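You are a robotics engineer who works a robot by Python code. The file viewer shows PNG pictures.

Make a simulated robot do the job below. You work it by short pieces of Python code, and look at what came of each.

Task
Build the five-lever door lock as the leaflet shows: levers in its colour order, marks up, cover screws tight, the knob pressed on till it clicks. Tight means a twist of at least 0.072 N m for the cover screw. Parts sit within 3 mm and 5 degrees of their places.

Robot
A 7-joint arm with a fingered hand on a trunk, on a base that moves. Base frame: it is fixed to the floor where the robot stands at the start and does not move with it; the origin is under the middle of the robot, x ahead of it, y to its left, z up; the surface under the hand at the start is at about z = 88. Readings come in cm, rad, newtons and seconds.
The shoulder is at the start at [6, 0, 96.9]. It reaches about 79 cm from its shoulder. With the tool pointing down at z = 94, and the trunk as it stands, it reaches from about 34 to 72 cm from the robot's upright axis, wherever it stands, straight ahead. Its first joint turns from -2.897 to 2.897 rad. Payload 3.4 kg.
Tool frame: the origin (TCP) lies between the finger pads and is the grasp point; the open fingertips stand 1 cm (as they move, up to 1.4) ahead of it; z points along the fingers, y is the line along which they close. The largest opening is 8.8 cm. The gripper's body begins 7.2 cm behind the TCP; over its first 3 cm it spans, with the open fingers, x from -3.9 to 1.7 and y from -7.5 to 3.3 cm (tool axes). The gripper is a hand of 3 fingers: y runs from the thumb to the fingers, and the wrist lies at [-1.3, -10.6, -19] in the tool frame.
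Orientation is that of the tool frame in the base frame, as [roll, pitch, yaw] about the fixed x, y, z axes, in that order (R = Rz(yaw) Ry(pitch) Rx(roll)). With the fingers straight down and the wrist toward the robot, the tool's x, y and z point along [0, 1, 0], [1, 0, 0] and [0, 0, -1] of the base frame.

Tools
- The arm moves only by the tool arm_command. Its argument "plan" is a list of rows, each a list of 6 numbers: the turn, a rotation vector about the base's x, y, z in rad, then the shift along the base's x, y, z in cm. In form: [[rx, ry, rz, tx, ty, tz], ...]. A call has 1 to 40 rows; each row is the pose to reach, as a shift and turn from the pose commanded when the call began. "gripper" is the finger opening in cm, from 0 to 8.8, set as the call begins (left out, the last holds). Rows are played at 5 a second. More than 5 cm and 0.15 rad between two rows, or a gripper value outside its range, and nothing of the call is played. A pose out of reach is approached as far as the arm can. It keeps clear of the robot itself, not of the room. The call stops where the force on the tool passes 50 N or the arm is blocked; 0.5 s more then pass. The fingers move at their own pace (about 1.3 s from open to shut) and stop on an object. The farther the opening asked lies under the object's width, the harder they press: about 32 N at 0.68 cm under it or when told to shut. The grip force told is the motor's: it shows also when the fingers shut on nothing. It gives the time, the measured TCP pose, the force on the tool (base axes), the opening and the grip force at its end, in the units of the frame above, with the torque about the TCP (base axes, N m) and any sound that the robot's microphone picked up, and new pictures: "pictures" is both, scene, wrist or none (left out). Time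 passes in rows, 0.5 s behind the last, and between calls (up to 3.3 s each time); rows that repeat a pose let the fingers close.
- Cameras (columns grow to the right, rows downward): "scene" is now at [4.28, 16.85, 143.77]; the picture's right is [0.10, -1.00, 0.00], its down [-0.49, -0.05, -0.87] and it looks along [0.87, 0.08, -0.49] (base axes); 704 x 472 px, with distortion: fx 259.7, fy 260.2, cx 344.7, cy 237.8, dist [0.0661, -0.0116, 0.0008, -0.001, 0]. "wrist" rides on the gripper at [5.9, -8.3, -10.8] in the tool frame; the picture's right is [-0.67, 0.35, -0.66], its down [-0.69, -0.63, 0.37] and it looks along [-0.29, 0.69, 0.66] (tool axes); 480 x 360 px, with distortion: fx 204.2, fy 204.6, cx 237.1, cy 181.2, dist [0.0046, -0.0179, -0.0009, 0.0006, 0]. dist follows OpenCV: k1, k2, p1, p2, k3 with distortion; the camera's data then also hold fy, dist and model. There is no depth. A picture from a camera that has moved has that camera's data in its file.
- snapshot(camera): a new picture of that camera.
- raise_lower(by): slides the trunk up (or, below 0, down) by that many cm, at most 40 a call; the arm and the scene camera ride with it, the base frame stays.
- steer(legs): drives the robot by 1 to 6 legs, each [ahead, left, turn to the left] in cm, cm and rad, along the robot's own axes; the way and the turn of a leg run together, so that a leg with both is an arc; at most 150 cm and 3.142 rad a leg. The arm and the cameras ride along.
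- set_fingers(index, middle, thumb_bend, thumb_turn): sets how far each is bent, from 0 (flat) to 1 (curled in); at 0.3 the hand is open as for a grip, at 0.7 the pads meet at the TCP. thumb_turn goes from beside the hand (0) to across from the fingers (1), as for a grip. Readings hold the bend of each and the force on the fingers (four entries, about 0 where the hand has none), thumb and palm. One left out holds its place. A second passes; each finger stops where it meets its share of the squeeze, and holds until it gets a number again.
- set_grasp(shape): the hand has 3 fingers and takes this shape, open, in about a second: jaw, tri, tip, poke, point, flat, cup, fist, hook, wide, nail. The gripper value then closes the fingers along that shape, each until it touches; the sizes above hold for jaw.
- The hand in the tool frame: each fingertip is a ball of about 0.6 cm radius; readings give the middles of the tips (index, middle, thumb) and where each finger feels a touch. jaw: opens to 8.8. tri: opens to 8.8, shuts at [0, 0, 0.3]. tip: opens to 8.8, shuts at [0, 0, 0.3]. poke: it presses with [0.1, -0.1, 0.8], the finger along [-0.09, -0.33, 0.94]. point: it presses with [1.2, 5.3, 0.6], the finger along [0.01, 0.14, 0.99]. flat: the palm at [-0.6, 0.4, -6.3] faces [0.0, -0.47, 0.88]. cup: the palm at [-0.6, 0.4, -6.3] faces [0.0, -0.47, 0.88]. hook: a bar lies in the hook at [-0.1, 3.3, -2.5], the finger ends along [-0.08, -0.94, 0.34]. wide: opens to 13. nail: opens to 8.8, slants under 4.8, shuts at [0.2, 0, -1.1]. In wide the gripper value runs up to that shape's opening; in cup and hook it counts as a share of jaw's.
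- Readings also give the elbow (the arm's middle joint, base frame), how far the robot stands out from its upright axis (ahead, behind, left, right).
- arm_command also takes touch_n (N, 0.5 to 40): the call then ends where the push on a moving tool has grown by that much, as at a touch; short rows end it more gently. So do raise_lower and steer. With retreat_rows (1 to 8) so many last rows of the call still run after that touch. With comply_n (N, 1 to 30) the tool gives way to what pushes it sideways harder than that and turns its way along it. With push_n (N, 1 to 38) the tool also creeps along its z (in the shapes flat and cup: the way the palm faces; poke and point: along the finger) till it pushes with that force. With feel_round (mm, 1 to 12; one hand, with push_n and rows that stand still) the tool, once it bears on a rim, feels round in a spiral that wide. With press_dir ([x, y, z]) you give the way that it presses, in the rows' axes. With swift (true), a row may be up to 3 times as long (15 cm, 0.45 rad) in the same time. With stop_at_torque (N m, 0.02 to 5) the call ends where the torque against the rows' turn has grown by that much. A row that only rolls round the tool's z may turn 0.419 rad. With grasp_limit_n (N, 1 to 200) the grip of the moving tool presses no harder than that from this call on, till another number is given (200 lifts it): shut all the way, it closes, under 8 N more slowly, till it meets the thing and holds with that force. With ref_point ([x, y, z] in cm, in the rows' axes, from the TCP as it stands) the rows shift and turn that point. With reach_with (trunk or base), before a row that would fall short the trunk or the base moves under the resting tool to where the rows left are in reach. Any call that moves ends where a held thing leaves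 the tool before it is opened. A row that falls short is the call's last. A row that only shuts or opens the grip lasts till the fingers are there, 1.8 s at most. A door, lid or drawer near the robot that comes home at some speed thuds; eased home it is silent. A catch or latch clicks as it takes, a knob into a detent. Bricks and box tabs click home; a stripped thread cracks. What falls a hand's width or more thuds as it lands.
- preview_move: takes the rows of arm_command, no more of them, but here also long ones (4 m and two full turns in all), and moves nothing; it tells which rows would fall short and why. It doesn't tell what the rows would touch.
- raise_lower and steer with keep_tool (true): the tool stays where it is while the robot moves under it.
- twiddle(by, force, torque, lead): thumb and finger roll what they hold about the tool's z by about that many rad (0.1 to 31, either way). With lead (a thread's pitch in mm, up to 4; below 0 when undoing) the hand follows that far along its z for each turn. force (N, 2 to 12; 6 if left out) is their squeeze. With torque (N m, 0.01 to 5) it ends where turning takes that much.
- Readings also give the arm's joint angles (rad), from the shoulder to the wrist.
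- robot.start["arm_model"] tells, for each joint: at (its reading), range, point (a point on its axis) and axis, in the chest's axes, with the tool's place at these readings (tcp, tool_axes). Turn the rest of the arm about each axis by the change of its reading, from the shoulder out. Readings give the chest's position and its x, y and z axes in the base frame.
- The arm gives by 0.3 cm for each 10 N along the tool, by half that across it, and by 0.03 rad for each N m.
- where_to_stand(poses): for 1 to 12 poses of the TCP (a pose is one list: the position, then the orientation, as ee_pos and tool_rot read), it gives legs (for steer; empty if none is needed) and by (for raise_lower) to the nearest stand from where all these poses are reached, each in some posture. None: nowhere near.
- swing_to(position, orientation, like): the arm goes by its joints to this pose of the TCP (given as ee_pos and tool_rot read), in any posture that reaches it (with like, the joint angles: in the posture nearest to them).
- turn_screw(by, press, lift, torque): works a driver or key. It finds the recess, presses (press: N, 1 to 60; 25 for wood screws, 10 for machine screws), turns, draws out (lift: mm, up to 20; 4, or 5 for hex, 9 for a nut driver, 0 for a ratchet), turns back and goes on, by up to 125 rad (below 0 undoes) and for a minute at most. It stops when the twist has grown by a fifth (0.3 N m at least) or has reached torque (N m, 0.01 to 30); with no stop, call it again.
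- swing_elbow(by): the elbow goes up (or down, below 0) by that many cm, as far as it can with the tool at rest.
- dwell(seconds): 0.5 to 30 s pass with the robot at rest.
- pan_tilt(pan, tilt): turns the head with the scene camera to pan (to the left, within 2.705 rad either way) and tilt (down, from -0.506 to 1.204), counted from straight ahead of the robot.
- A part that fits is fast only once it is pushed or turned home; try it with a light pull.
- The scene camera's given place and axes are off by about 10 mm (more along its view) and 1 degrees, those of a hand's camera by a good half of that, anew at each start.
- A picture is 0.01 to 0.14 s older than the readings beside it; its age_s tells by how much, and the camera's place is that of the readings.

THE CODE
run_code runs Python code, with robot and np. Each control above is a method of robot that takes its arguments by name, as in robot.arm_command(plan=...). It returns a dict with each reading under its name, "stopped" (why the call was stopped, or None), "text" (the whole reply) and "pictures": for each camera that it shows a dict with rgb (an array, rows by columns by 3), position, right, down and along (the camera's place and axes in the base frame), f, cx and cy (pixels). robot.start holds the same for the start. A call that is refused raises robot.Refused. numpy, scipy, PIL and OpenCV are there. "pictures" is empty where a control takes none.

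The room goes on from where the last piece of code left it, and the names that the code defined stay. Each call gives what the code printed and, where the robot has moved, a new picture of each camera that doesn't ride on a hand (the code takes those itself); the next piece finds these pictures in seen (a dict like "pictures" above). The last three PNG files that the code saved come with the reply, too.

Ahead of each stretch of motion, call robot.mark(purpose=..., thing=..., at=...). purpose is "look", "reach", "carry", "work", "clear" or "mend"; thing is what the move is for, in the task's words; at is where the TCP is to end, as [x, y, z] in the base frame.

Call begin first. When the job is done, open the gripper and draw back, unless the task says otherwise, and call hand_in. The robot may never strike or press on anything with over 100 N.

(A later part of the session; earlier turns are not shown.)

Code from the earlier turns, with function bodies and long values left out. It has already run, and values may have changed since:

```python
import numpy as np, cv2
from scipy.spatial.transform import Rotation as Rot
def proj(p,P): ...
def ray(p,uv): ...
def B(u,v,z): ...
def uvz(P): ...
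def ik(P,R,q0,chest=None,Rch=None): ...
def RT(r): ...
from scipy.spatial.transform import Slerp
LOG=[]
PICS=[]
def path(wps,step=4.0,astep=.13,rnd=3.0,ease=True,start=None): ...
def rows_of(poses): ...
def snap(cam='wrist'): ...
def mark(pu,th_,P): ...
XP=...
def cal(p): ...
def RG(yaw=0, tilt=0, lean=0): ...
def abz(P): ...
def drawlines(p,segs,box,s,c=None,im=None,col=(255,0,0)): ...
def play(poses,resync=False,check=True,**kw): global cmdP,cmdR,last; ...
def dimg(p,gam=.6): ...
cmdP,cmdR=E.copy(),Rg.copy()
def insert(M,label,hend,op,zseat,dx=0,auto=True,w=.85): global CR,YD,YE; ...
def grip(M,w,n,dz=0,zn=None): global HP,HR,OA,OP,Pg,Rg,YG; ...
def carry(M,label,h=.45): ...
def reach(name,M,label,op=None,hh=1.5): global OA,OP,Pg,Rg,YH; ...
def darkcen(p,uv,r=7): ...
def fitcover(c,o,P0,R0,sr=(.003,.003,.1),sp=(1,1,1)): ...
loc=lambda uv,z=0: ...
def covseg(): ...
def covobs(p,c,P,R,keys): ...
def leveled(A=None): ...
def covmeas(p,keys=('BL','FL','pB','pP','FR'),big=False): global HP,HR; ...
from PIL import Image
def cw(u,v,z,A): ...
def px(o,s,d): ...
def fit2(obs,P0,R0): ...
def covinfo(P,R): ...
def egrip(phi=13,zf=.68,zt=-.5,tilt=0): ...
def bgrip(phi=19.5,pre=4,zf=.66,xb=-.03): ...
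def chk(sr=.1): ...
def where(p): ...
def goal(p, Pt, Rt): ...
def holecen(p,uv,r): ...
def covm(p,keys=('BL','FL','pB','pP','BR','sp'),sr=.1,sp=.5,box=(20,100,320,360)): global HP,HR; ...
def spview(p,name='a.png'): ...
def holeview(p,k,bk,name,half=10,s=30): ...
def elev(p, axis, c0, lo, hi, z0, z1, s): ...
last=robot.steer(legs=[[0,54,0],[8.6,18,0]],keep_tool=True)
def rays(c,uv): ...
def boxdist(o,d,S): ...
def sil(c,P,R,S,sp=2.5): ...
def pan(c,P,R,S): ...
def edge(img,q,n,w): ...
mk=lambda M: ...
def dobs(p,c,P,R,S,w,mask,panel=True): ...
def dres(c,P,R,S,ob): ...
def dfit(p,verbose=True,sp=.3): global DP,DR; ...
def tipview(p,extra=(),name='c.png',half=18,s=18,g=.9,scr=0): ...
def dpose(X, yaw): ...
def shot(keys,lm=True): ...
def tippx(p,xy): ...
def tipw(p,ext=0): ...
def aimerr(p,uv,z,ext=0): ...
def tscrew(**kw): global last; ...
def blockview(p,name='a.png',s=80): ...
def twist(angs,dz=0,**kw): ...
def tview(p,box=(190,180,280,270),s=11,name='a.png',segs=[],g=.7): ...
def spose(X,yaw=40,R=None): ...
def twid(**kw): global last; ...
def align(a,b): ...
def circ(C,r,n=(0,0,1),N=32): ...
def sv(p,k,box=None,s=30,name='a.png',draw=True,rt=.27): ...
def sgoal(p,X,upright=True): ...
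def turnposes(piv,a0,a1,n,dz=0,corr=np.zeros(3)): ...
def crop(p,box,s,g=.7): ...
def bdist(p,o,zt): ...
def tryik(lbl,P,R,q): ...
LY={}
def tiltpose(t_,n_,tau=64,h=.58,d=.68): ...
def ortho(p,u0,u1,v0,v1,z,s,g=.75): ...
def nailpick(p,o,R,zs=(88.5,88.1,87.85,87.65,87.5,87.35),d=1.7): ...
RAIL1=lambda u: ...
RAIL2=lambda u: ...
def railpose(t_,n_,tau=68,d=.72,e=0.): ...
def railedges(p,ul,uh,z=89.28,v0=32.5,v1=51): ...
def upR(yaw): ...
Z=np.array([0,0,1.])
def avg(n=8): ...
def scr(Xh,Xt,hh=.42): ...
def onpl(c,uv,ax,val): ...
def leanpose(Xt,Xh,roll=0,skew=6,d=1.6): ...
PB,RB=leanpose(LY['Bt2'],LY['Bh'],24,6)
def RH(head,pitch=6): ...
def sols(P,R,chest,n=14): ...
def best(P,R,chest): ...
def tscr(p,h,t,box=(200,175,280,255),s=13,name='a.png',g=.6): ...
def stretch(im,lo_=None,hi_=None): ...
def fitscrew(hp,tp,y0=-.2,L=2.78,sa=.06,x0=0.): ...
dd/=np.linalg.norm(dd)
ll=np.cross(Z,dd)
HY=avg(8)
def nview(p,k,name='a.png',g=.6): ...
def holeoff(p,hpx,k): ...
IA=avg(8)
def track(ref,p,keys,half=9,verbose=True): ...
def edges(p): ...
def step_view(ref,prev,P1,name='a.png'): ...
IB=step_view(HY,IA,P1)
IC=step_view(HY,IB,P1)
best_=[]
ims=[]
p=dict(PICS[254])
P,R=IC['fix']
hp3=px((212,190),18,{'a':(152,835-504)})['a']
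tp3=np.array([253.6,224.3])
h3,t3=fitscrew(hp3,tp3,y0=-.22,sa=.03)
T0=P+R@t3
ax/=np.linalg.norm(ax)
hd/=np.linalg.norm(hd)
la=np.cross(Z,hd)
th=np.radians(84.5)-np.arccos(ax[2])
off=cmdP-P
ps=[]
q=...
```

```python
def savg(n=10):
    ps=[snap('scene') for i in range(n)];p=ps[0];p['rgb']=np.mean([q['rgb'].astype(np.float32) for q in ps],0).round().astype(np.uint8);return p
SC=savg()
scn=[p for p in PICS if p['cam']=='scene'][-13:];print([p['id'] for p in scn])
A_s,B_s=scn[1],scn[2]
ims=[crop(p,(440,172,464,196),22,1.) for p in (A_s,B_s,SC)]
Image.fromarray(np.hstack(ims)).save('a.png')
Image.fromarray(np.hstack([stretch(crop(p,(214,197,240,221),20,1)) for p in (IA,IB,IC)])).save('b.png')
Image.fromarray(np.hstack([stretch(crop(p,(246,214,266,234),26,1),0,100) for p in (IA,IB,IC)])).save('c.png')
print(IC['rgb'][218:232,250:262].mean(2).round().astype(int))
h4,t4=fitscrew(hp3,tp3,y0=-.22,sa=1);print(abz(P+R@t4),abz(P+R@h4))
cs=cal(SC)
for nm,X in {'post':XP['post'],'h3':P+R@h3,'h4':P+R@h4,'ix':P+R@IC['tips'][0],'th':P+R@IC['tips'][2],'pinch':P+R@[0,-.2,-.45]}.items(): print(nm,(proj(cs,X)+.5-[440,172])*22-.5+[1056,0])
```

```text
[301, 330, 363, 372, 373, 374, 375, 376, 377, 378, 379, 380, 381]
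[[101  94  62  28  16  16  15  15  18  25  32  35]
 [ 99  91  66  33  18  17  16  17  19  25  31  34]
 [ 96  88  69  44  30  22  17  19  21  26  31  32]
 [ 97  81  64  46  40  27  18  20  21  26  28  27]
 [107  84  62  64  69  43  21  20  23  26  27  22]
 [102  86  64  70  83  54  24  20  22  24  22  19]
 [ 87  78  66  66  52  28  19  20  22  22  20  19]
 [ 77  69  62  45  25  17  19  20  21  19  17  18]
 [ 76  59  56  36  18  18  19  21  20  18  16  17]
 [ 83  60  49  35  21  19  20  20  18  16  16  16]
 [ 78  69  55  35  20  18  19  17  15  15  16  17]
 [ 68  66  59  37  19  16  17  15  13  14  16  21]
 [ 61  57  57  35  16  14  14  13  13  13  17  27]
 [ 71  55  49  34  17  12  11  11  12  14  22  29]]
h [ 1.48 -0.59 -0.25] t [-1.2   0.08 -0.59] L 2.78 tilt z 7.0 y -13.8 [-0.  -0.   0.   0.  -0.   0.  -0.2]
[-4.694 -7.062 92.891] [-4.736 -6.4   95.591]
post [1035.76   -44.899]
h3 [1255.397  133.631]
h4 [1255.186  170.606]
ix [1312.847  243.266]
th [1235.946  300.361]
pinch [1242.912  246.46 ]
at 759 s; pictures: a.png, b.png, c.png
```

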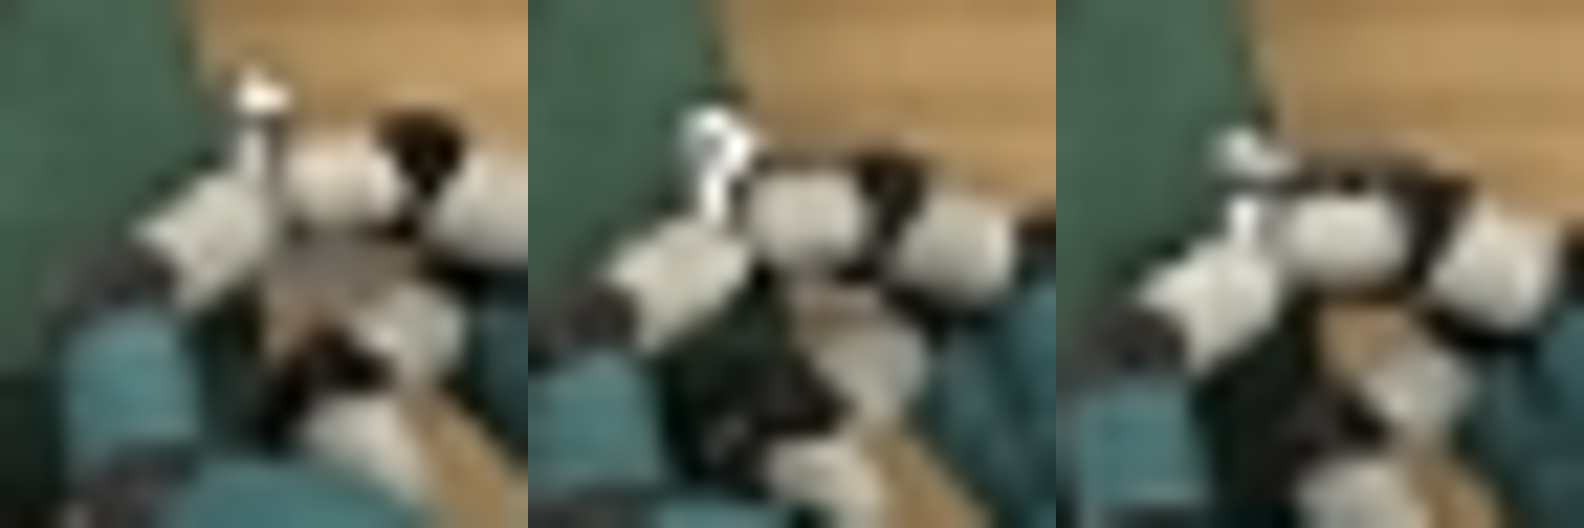

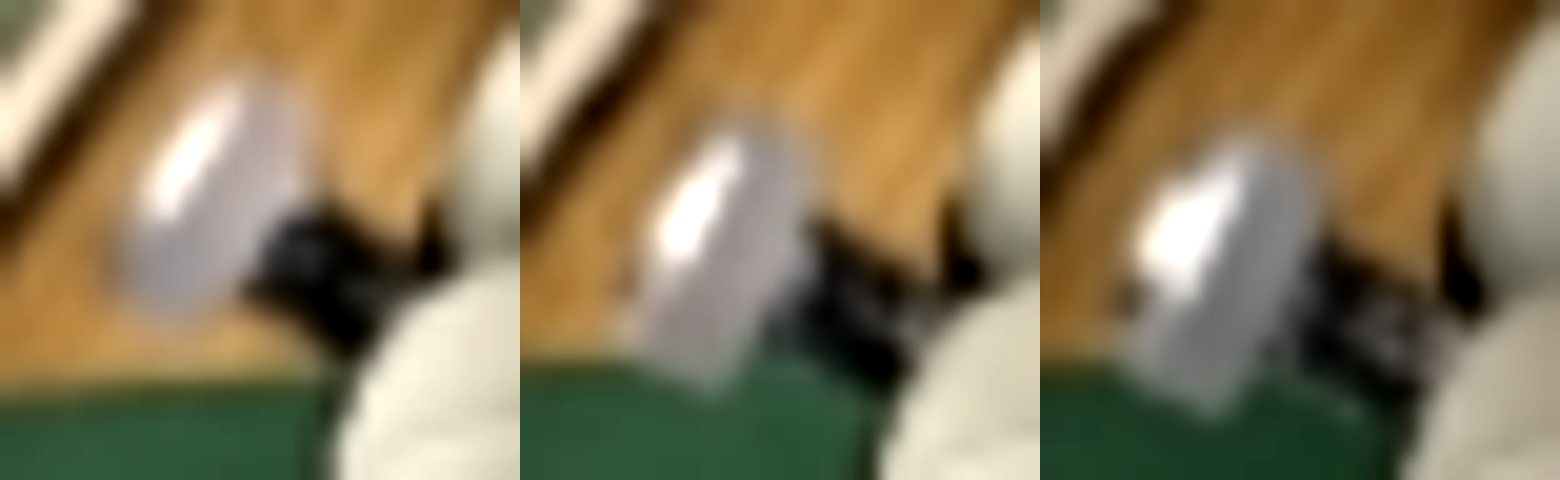

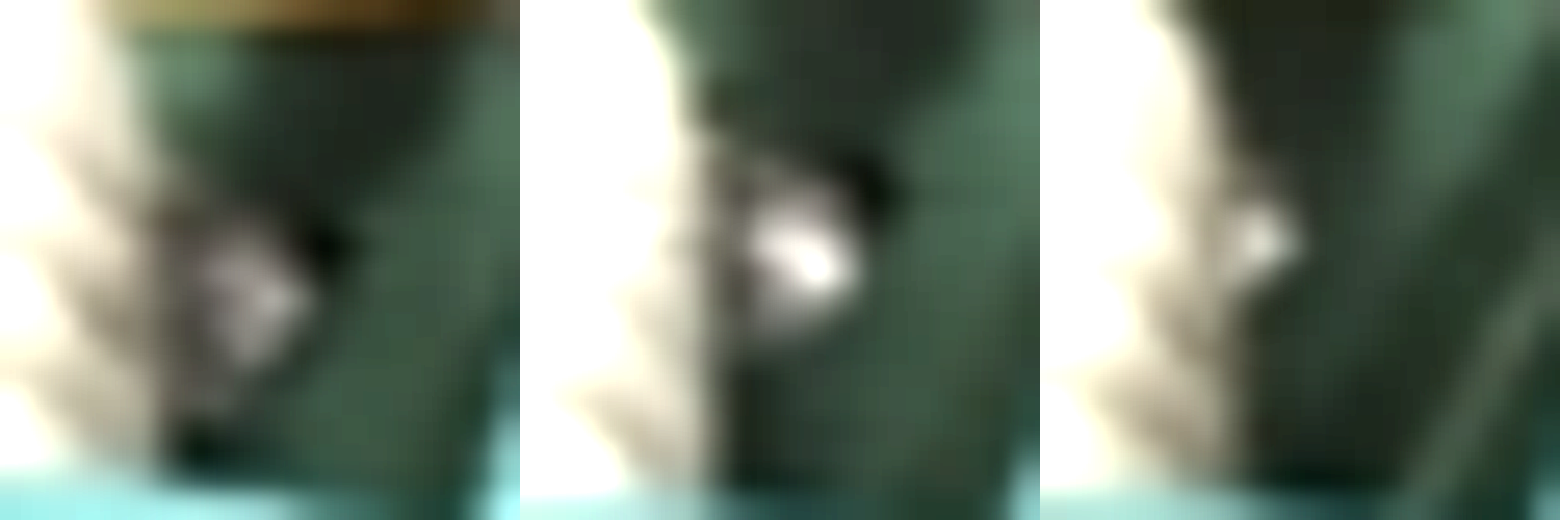

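```python
P1=cmdP.copy()
ps=[(P1-b*dd-l*ll-z*Z,cmdR) for b,l,z in [(.02,.06,0),(.07,.12,.01),(.12,.17,.03),(.16,.2,.06)]]
mark('work','cover screw',ps[-1][0])
play(ps,touch_n=2.0)
ID=step_view(HY,IC,P1)
SD=savg(6)
Image.fromarray(np.hstack([crop(p,(440,172,464,196),22,1.) for p in (SC,SD)])).save('b.png')
Image.fromarray(np.hstack([crop(p,(205,185,275,245),11,.6) for p in (IC,ID)])).save('c.png')
```

```text
t 760.6 uvz [59.026 -5.361 93.95 ] rot [ 80.7 -56.1 -53.3] F [1.6 0.6 0.8] M [ 0.03 -0.05  0.02] w 0.01 g 5.3 ff [3.9, 0.2, 0.0, 0.0, 5.6, 0.0]
   > touch: [[0.13, -0.15, -0.63], -, [-0.09, -0.42, -0.46]]
   ee-cmd [ 0.064  0.11  -0.058]
track n 19 rms 0.91 moved from ref [-0.087 -0.255 -0.638] rot [0.13 0.03 0.02]
hole-tip fwd 0.08 left 0.44 up 0.40 hole px [247.302 228.129] edge [233.7 235.3]
[[0.47, 0.3, -0.94], [0.12, -0.87, -1.09]]
at 761 s; pictures: scene, a.png, b.png, c.png
```

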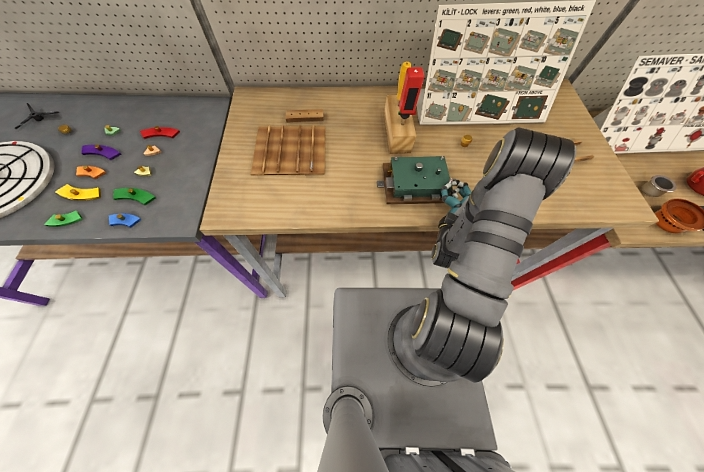

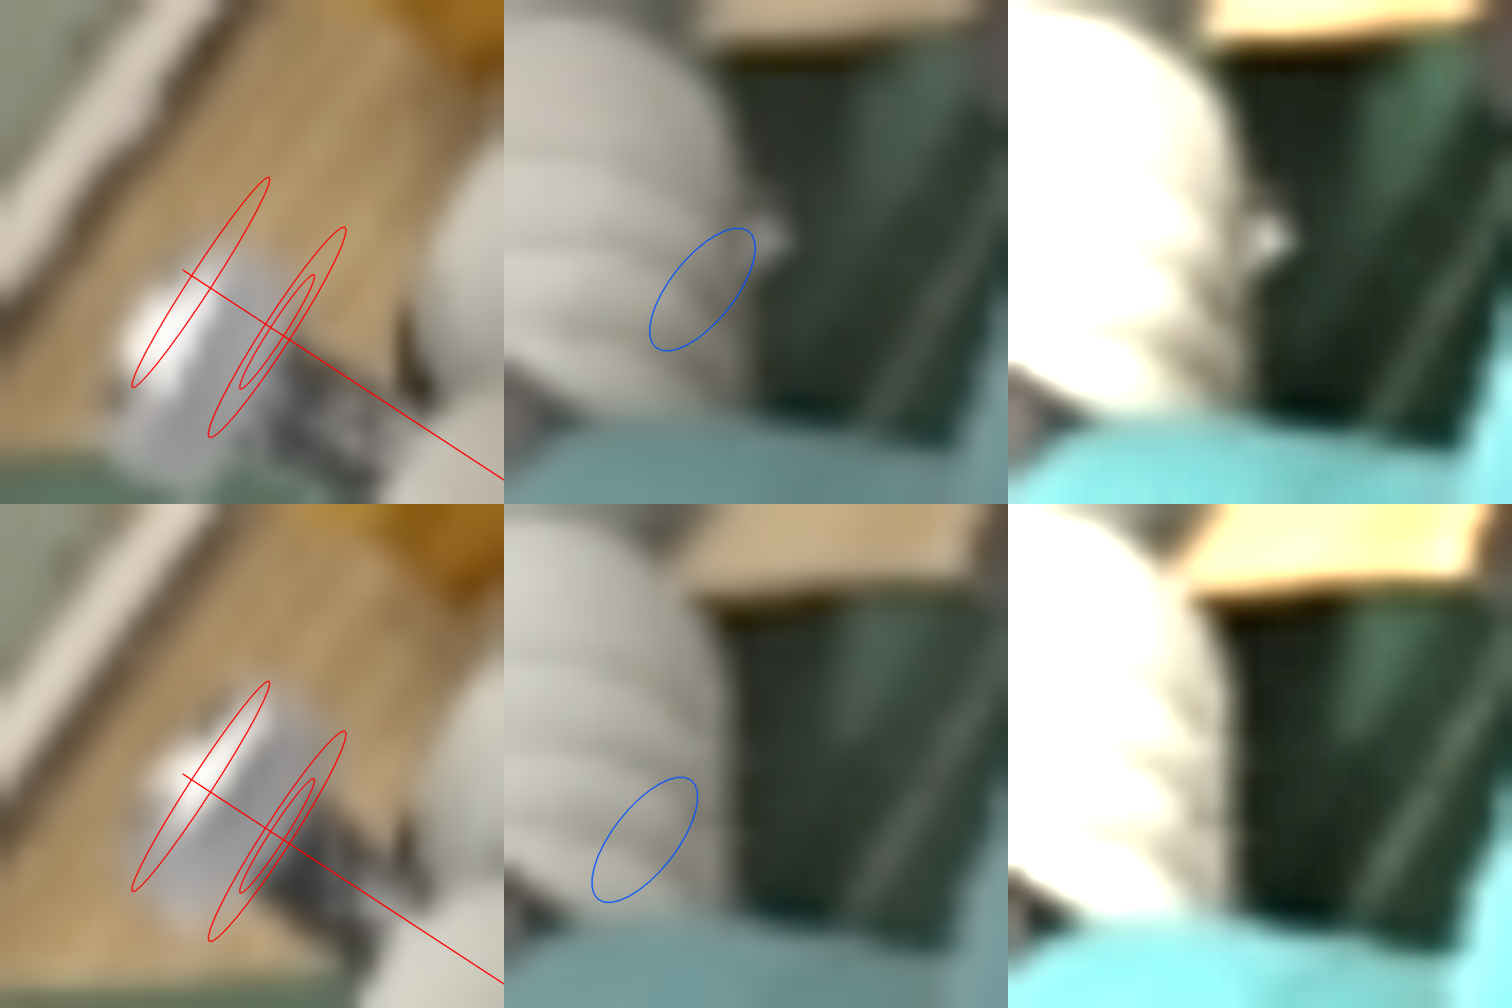

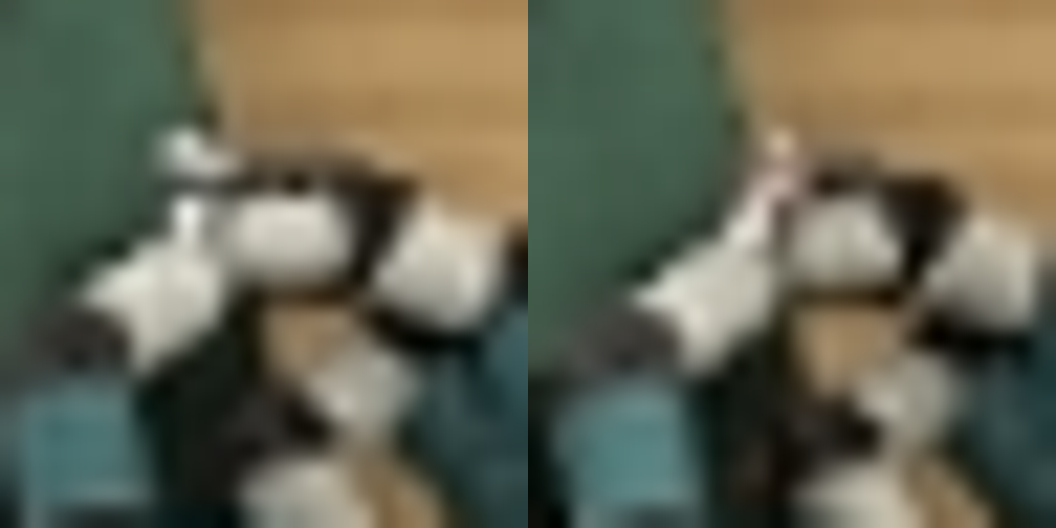

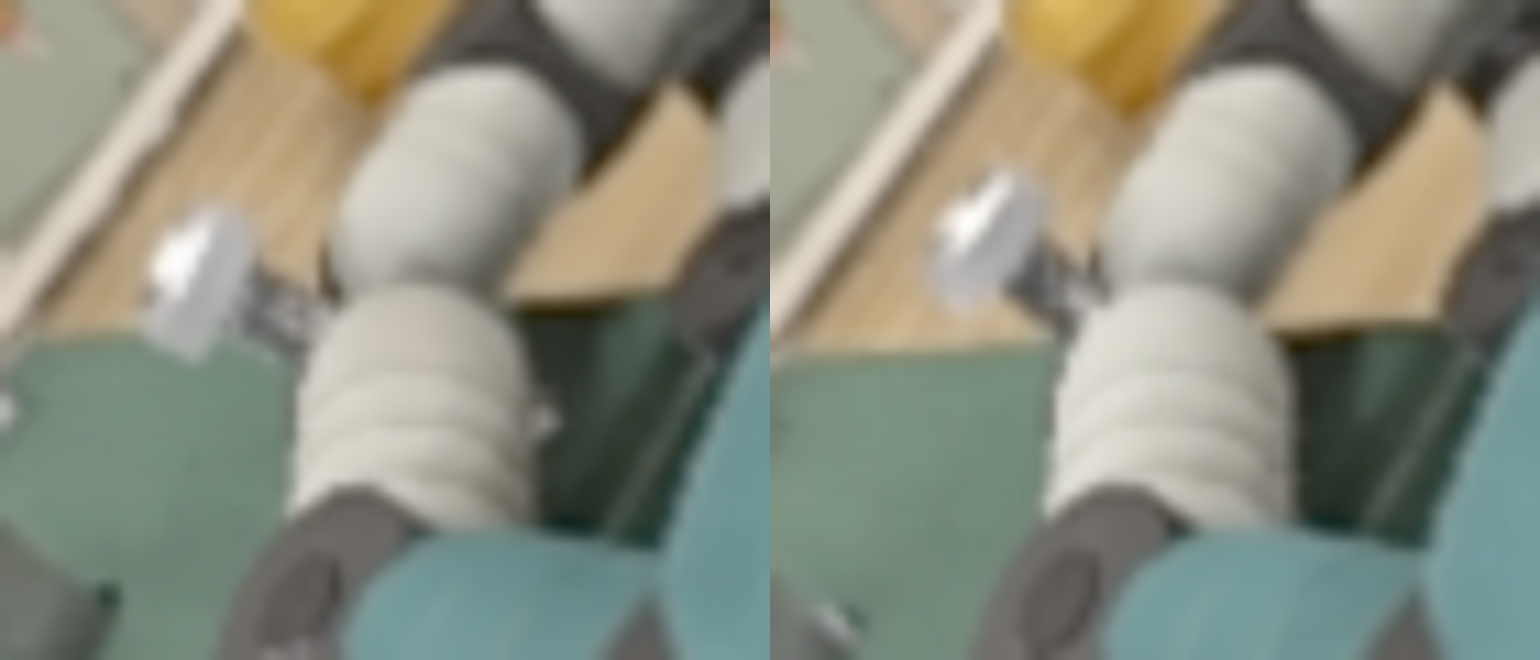

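```python
def depth(p,hpx,H):
    c=cal(p);zs=np.arange(93.5,96.2,.01);Q=np.array([[H[0],H[1],z] for z in zs]);e=proj(c,Q)-np.array(hpx);i=np.argmin(np.linalg.norm(e,axis=1))
    print('head top z %.2f depth %.2f resid'%(zs[i],2.78-(zs[i]-H[2])),e[i],'hole in tool',p['fix'][1].T@(H-p['fix'][0]))
c=cal(IC);r_=ray(c,np.array([252.3,224.3]));C=np.array(c['position']);H2=C+r_*((XP['kFR']-C)@r_);print(abz(H2))
depth(ID,(221.9,204.5),H2)
P1=cmdP.copy()
ps=[(P1+l*ll-z*Z,cmdR) for l,z in [(.05,.02),(.08,.07),(.08,.14),(.08,.21),(.08,.28)]]
play(ps,touch_n=1.6)
IE=step_view(HY,ID,P1)
Image.fromarray(np.hstack([crop(p,(205,185,275,245),11,.6) for p in (ID,IE)])).save('c.png')
```

```text
[-4.901 -6.928 93.082]
head top z 95.55 depth 0.31 resid [ 0.247 -0.338] hole in tool [-0.889 -0.405 -0.65 ]
t 762.1 uvz [58.795 -5.402 93.84 ] rot [ 80.7 -56.1 -53.3] F [ 0.2 -0.   0.1] M [-0.   -0.02  0.  ] w 0.01 g 4.6 ff [3.8, 0.0, 0.1, 0.0, 4.7, 0.0]
   > touch: [[0.14, -0.14, -0.56], -, [-0.15, -0.41, -0.52]]
   ee-cmd [-0.139 -0.006  0.112]
track n 17 rms 0.47 moved from ref [-0.217 -0.216 -0.815] rot [0.14 0.09 0.06]
hole-tip fwd 0.22 left 0.44 up 0.57 hole px [244.803 226.033] edge [228.6 230.9]
[[0.47, 0.3, -0.94], [0.12, -0.87, -1.09]]
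at 762 s; pictures: scene, a.png, c.png
```

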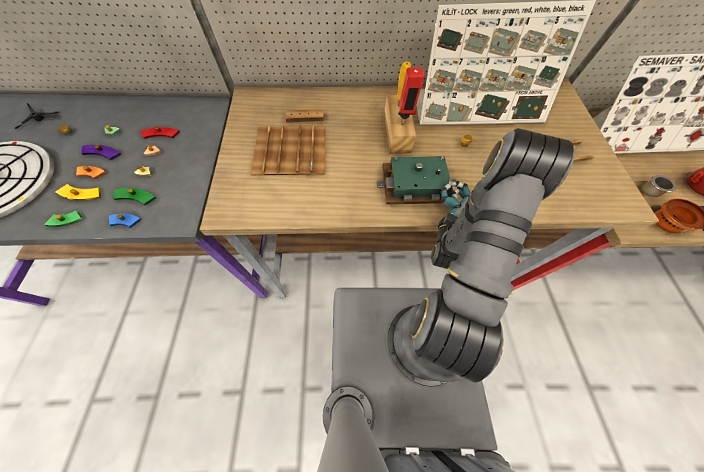

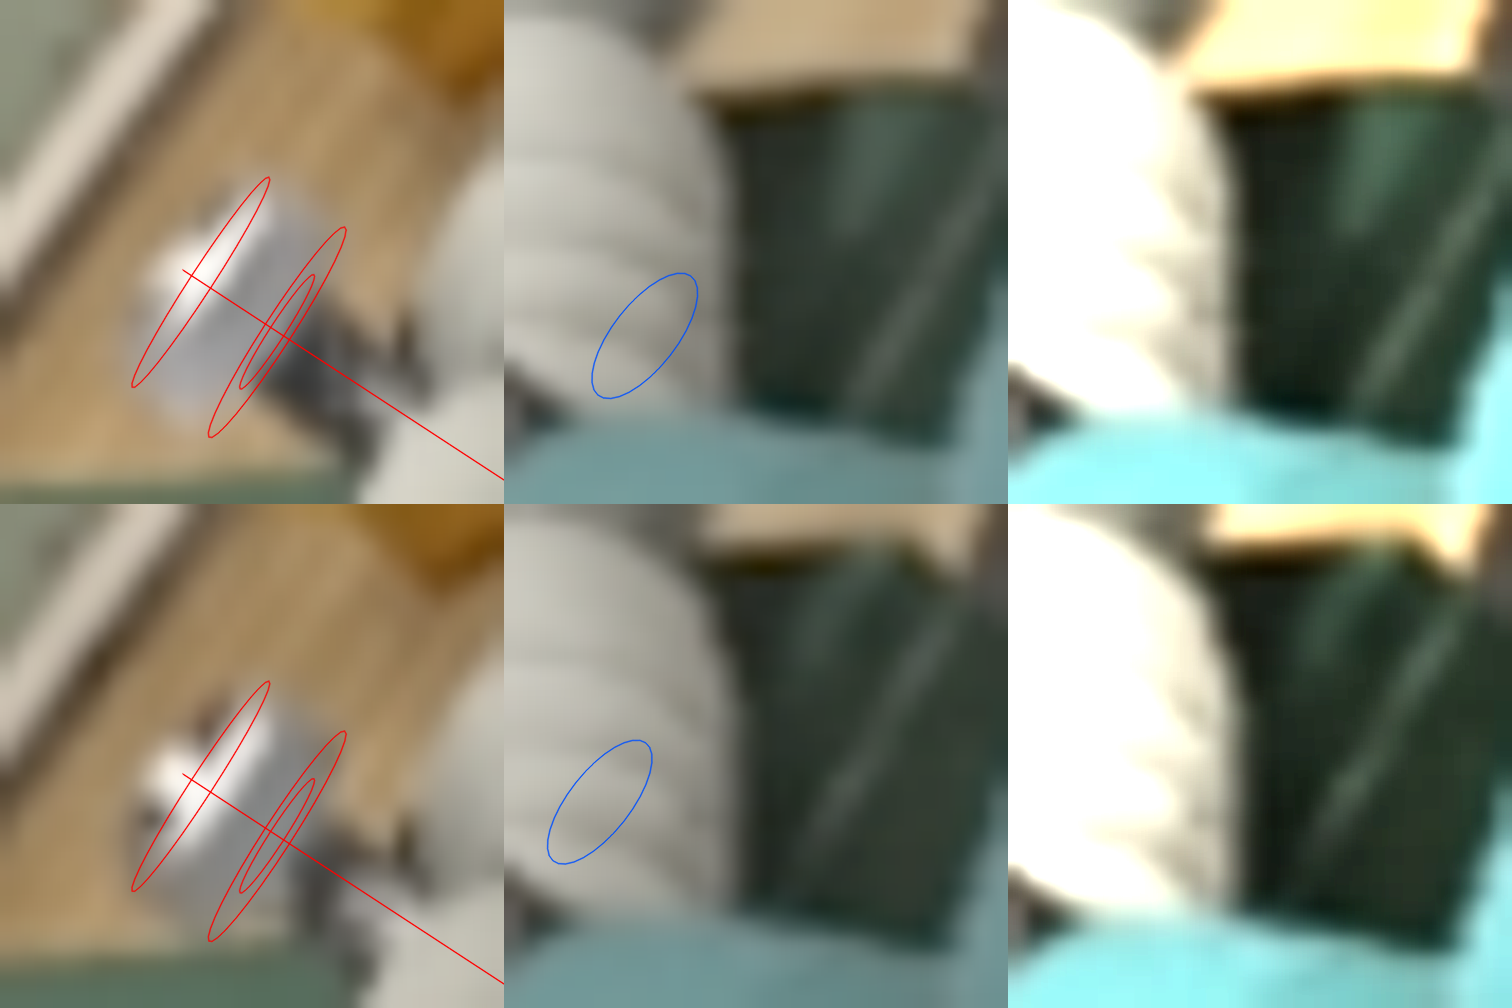

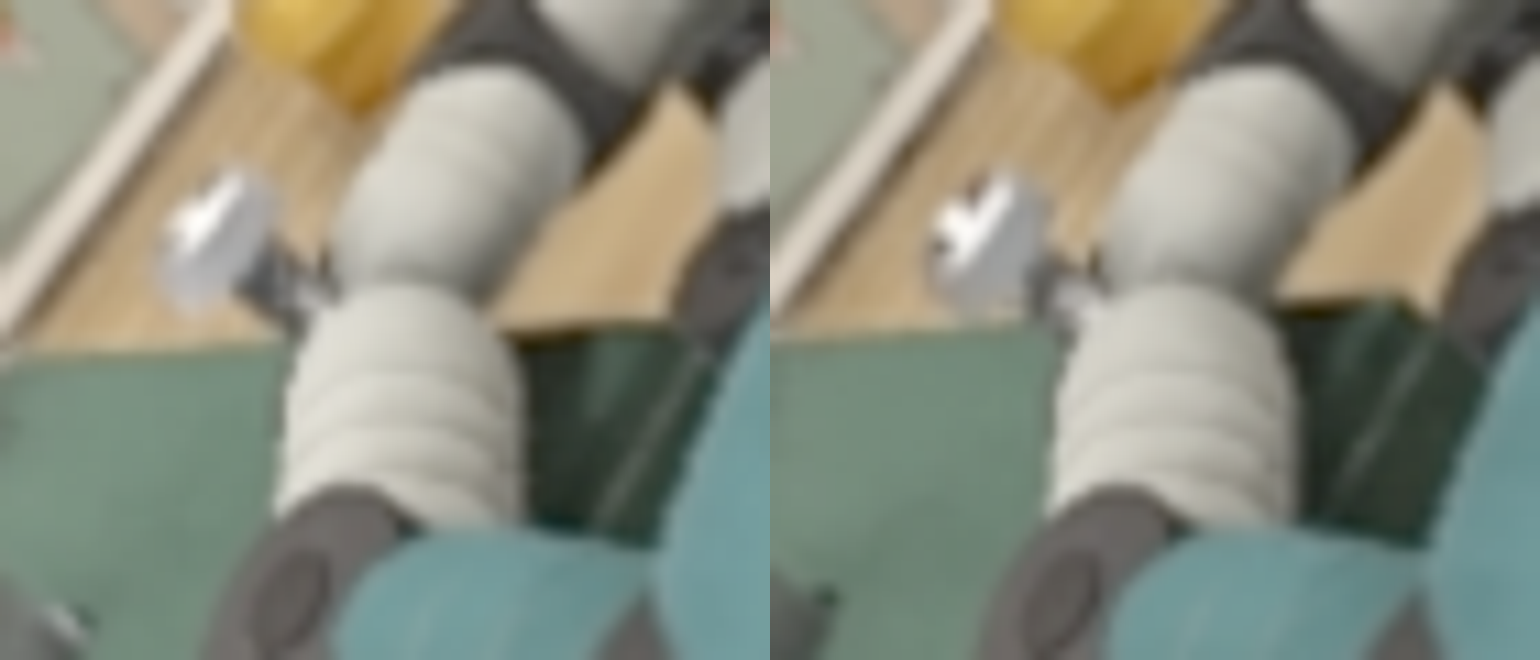

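```python
depth(IE,(222.0,204.6),H2)
P1=cmdP.copy()
ps=[(P1+l*ll+f*dd-z*Z,cmdR) for l,f,z in [(.02,.03,.06),(.03,.05,.13),(.03,.05,.2),(.03,.05,.27)]]
play(ps,touch_n=1.6)
IF=step_view(HY,IE,P1)
depth(IF,(222.0,204.6),H2)
Image.fromarray(np.hstack([crop(p,(205,185,275,245),11,.6) for p in (IE,IF)])).save('c.png')
```

```text
head top z 95.32 depth 0.54 resid [ 0.325 -0.274] hole in tool [-0.719 -0.325 -0.53 ]
t 763.6 uvz [58.961 -5.268 93.6  ] rot [ 80.7 -56.1 -53.3] F [ 1.  -0.8  0.6] M [0.04 0.03 0.03] w 0.01 g 3.6 ff [3.8, 0.0, 0.0, 0.0, 5.0, 0.1]
   > touch: [[0.07, -0.04, -0.57], -, [0.06, -0.51, -0.7]]
   > stopped in row 4: the force on the tool changed by as much as was asked
   ee-cmd [-0.01   0.082  0.002]
track n 17 rms 0.63 moved from ref [-0.135 -0.191 -1.016] rot [0.13 0.06 0.04]
hole-tip fwd 0.15 left 0.39 up 0.77 hole px [243.46  223.987] edge [225.9 228. ]
[[0.23, 0.28, -1.07], [0.22, -0.85, -1.15]]
head top z 95.14 depth 0.72 resid [ 0.781 -0.865] hole in tool [-0.513 -0.333 -0.603]
at 764 s; pictures: scene, a.png, c.png
```

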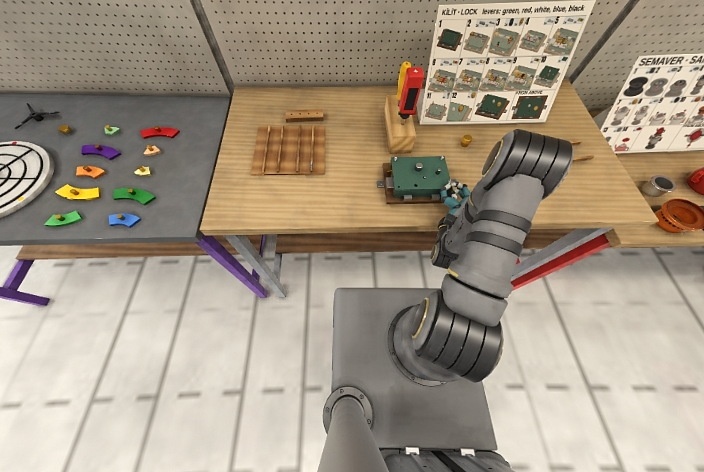

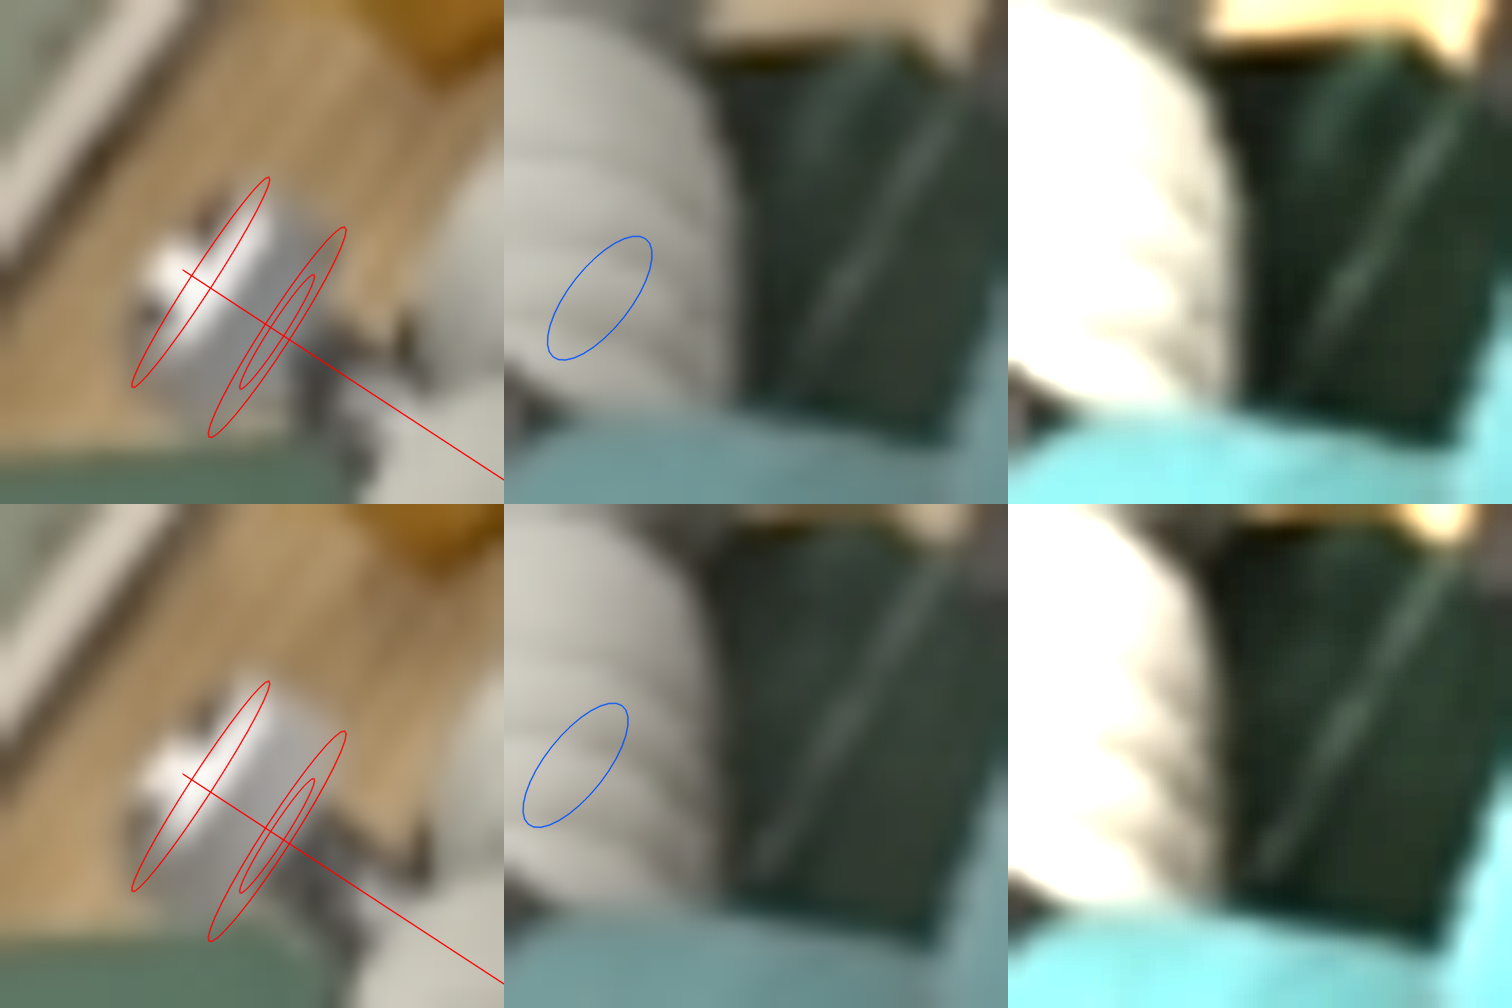

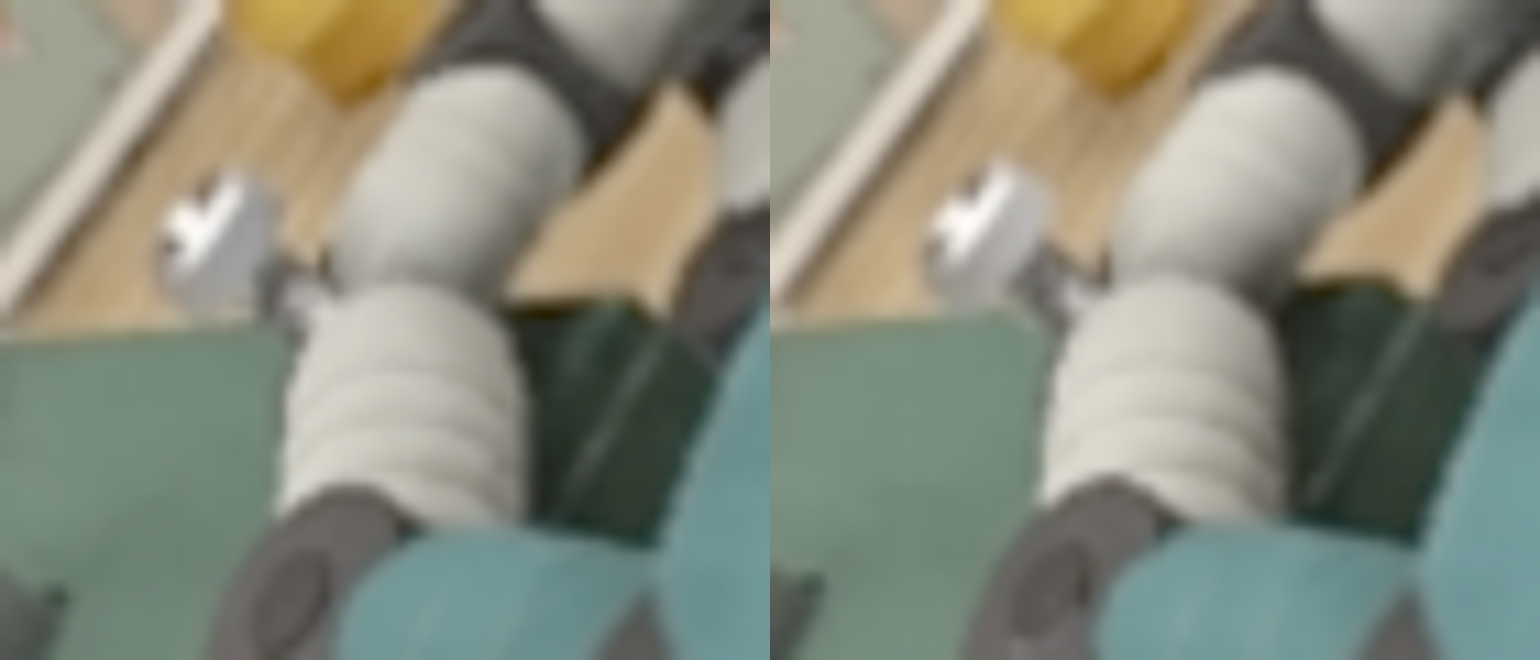

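```python
P1=cmdP.copy()
ps=[(P1+z*Z,cmdR) for z in (.04,.1,.15,.2,.25,.3)]
mark('clear','cover screw',ps[-1][0])
play(ps,gripper=1.6,grasp_limit_n=8)
IG=avg(3);IG['fix']=(IG['ee'],IG['R'])
Image.fromarray(crop(IG,(185,170,295,270),10,.6)).save('c.png');print(IG['tips'])
```

```text
t 766.0 uvz [58.949 -5.449 94.01 ] rot [ 80.7 -56.1 -53.3] F [-1.6  0.5  0.3] M [-0.02  0.05 -0.04] w 1.64 g 0.1 ff [0.1, 2.3, 0.1, 0.0, 0.0, 0.0]
   > touch: [-, [-0.98, 0.41, -1.98], -]
   ee-cmd [-0.021 -0.099  0.112]
[[ 0.21  1.45 -1.01]
 [-0.71 -0.31 -3.82]
 [ 0.24 -1.51 -1.13]]
at 766 s; pictures: scene, c.png
```

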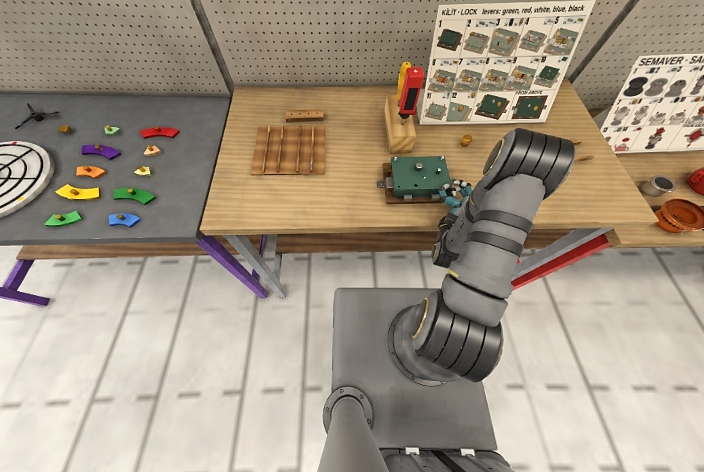

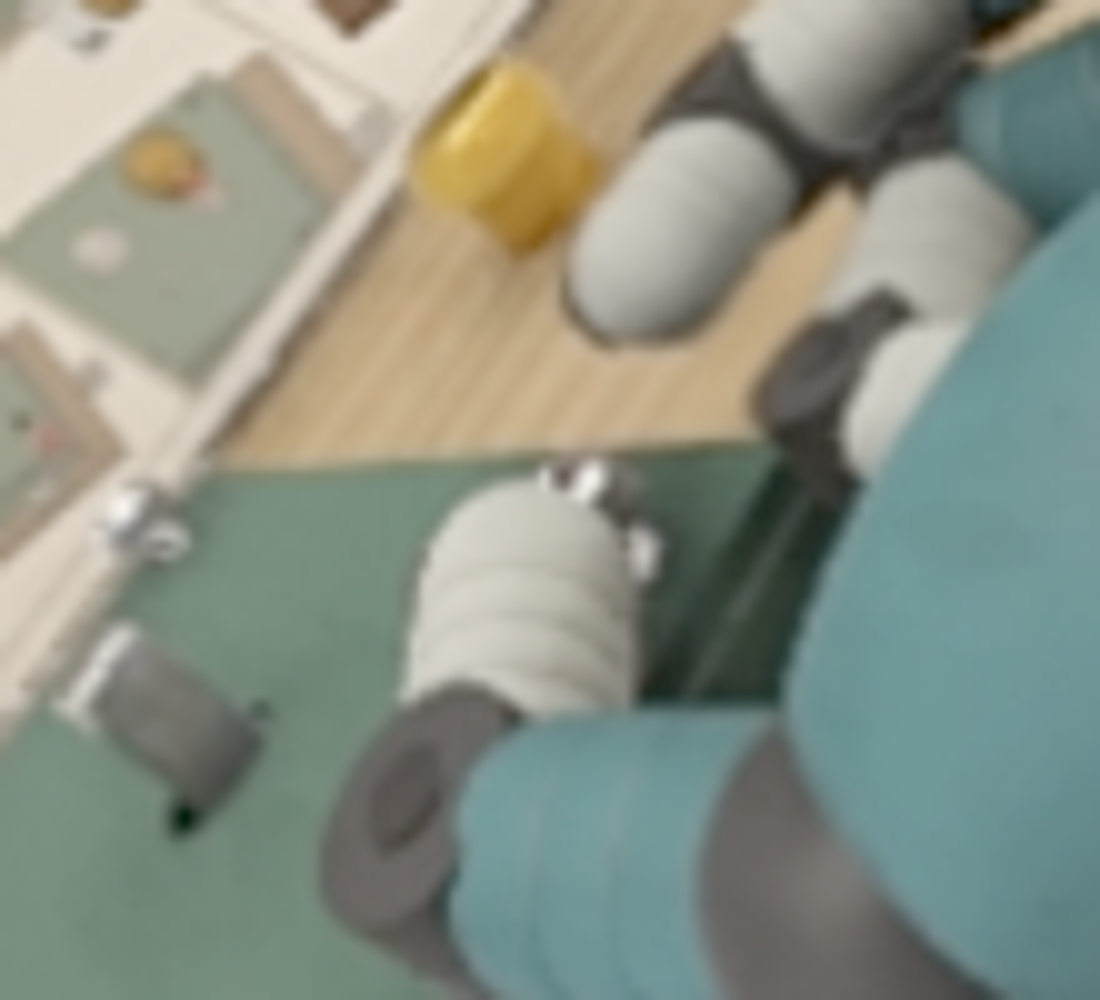

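```python
PA,RA=leanpose(LY['Ar'][0],LY['Ar'][1],0,4)
R0=cmdR.copy();P1=cmdP.copy();sl=Slerp([0,1],Rot.from_matrix([R0,RA]))
print(np.degrees(Rot.from_matrix(RA@R0.T).magnitude()))
Ph=PA+2.0*Z
wps=[(P1-1.3*dd+.3*Z,R0),(P1-2.2*dd+3*Z,sl(.06).as_matrix()),(B(59,8,100),sl(.45).as_matrix()),(B(66,26,97.5),sl(.85).as_matrix()),(Ph+2*Z,RA),(Ph,RA)]
ps=path(wps,4,.13,1.5,True);print(len(ps),robot.preview_move(plan=rows_of(ps))['text'])
q=np.array(last['joint angles'])
for P,R in ps[::2]+[ps[-1]]:
    q,e=ik(P,R,q);print(np.round(uvz(P),1),np.round(q,2),round(e,2),'wrist',np.round(uvz(P+R@[-1.3,-10.6,-19]),1),'body',np.round(uvz(P+R@[-3.9,3.3,-7.2]),1),np.round(uvz(P+R@[-3.9,-7.5,-7.2]),1))
```

```text
165.37187980061242
26 every row is in reach
fingertips at the last pose, as now bent (base frame): [[62.0, 47.4, 91.9], [63.2, 45.9, 94.8], [62.5, 44.5, 92.1]]
[57.6 -5.8 94.6] [ 0.43  0.96 -0.05  2.34 -0.18 -1.78  1.61] 0.0 wrist [36.2 -2.7 92. ] body [ 52.3 -11.5  90.3] [48.5 -1.4 90.1]
[57.1 -4.9 97.2] [ 0.38  0.89 -0.2   2.35 -0.4  -1.83  1.54] 0.0 wrist [35.6 -6.  93.8] body [ 53.  -12.   93.9] [47.5 -2.9 91.9]
[57.5 -1.8 97.8] [ 0.3   0.89 -0.29  2.31 -0.55 -1.87  1.42] 0.0 wrist [36.7 -7.1 94.4] body [ 54.8 -10.   95.8] [48.  -2.4 92.2]
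[58.   1.3 98.5] [ 0.21  0.86 -0.37  2.27 -0.69 -1.87  1.31] 0.0 wrist [38.4 -8.  95.8] body [56.7 -7.5 97.9] [49.  -1.9 92.9]
[58.5  4.3 99.2] [ 0.11  0.82 -0.45  2.23 -0.84 -1.83  1.22] 0.0 wrist [40.8 -8.4 97.8] body [ 58.7  -4.4 100.1] [50.3 -1.2 94.1]
[58.9  7.4 99.9] [ 0.01  0.76 -0.52  2.18 -0.98 -1.76  1.14] 0.0 wrist [ 43.7  -8.2 100.5] body [ 60.5  -0.9 102.4] [52.  -0.2 95.7]
[60.2 11.1 99.6] [-0.1   0.74 -0.56  2.09 -1.09 -1.66  1.09] 0.0 wrist [ 47.7  -6.5 102.8] body [ 63.    3.7 103.5] [54.8  1.8 96.7]
[61.7 14.9 99. ] [-0.21  0.73 -0.58  1.97 -1.19 -1.55  1.06] 0.0 wrist [ 52.1  -3.7 105.1] body [ 65.5   8.9 104.3] [58.1  4.5 97.8]
[63.2 18.7 98.5] [-0.32  0.74 -0.61  1.83 -1.31 -1.44  1.08] 0.0 wrist [ 56.5   0.1 107.6] body [ 67.7  14.5 104.8] [61.4  7.8 99.1]
[64.7 22.6 98. ] [-0.43  0.79 -0.63  1.65 -1.45 -1.36  1.14] 0.0 wrist [ 60.8   4.9 110.2] body [ 69.6  20.3 105. ] [ 64.7  11.7 100.5]
[66.2 26.5 97.2] [-0.52  0.88 -0.66  1.42 -1.58 -1.32  1.24] 0.0 wrist [ 64.8  10.8 112.3] body [ 71.1  26.3 104.6] [ 67.9  16.4 101.6]
[68.2 31.3 94.6] [-0.56  1.08 -0.69  1.06 -1.7  -1.3   1.38] 0.0 wrist [ 68.6  18.4 112.2] body [ 72.7  33.2 102. ] [ 71.3  22.6 100.7]
[69.4 34.5 91.9] [-0.53  1.3  -0.72  0.65 -1.77 -1.33  1.54] 0.0 wrist [ 70.9  23.9 110.8] body [73.6 37.7 99. ] [73.3 26.9 99. ]
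[69.4 34.5 90.9] [-0.53  1.32 -0.71  0.65 -1.76 -1.32  1.53] 0.0 wrist [ 70.9  23.9 109.9] body [73.6 37.7 98. ] [73.3 26.9 98. ]
at 766 s; pictures: scene
```

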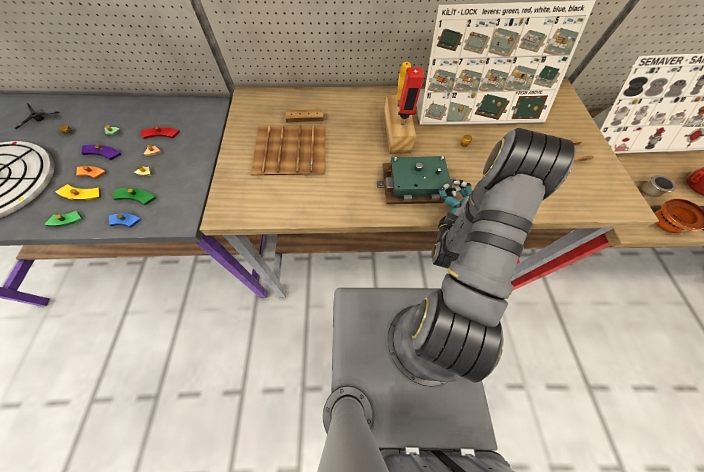

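```python
s1=Slerp([0,1],Rot.from_matrix([R0,RB]));s2=Slerp([0,1],Rot.from_matrix([RB,RA]))
wps=[(P1-1.3*dd+.4*Z,R0),(B(56.8,-4.5,98),s1(.2).as_matrix()),(B(59.5,9,101),s1(.85).as_matrix()),(B(66,26,97.5),s2(.65).as_matrix()),(Ph+2*Z,RA),(Ph,RA)]
ps=path(wps,4,.13,1.5,True);print(len(ps))
q=np.array(last['joint angles'])
for P,R in ps[:14:2]:
    q,e=ik(P,R,q);print(np.round(uvz(P),1),np.round(q,2),round(e,2),'wrist',np.round(uvz(P+R@[-1.3,-10.6,-19]),1),'body',np.round(uvz(P+R@[-3.9,3.3,-7.2]),1),np.round(uvz(P+R@[-3.9,-7.5,-7.2]),1))
mark('reach','cover screw',Ph)
play(ps,gripper=1.5,grasp_limit_n=8)
IH=avg(4);IH['fix']=(IH['ee'],IH['R'])
At,An=LY['Ar'];sA=(At-An)/np.linalg.norm(At-An);Ah=At-2.78*sA
Image.fromarray(drawlines(dimg(IH,.6),scr(Ah,At),(180,175,280,265),11)).save('a.png')
Image.fromarray(IH['rgb']).resize((1200,900),Image.BICUBIC).save('b.png')
print(railedges(IH,64.5,67),railedges(IH,72,76))
```

```text
26
[57.7 -5.7 94.5] [ 0.42  0.95 -0.05  2.34 -0.18 -1.78  1.6 ] 0.0 wrist [36.3 -2.6 92. ] body [ 52.4 -11.4  90.3] [48.5 -1.3 90.1]
[57.1 -4.9 97. ] [ 0.37  0.86 -0.22  2.36 -0.42 -1.78  1.54] 0.0 wrist [35.4 -6.1 94.5] body [ 52.9 -12.   93.9] [47.3 -2.9 92.1]
[57.1 -2.9 98.4] [ 0.31  0.8  -0.34  2.35 -0.63 -1.76  1.46] 0.0 wrist [36.1 -8.3 96.7] body [ 54.3 -11.1  96.6] [47.2 -3.6 93.5]
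[57.7 -0.1 99. ] [ 0.23  0.75 -0.42  2.31 -0.8  -1.71  1.38] 0.0 wrist [38.  -9.4 98.8] body [56.4 -8.9 98.7] [48.  -3.4 94.5]
[58.2  2.6 99.6] [ 0.14  0.69 -0.49  2.26 -0.97 -1.63  1.31] 0.0 wrist [ 40.5  -9.9 101.4] body [ 58.5  -6.1 100.8] [49.3 -3.  96. ]
[ 58.8   5.4 100.2] [ 0.04  0.62 -0.55  2.19 -1.13 -1.53  1.28] 0.0 wrist [ 43.6  -9.7 104.5] body [ 60.6  -2.9 102.8] [51.1 -2.3 97.8]
[ 59.3   8.1 100.8] [-0.06  0.55 -0.59  2.12 -1.3  -1.43  1.29] 0.0 wrist [ 47.   -8.4 108. ] body [ 62.6   0.9 104.8] [53.1 -1.1 99.9]
t 772.4 uvz [69.543 34.417 90.92 ] rot [ 1.1  0.7 88.6] F [ 1.3 -0.3 -0.6] M [0.02 0.02 0.02] w 1.55 g 0.1 ff [0.0, 0.1, 0.1, 0.1, 0.0, 0.0]
   ee-cmd [ 0.097 -0.082  0.013]
[[34.01 34.52]
 [38.36 39.25]
 [44.56 45.15]] [[33.79 34.39]
 [38.42 39.17]
 [44.41 45.01]]
at 772 s; pictures: scene, a.png, b.png
```

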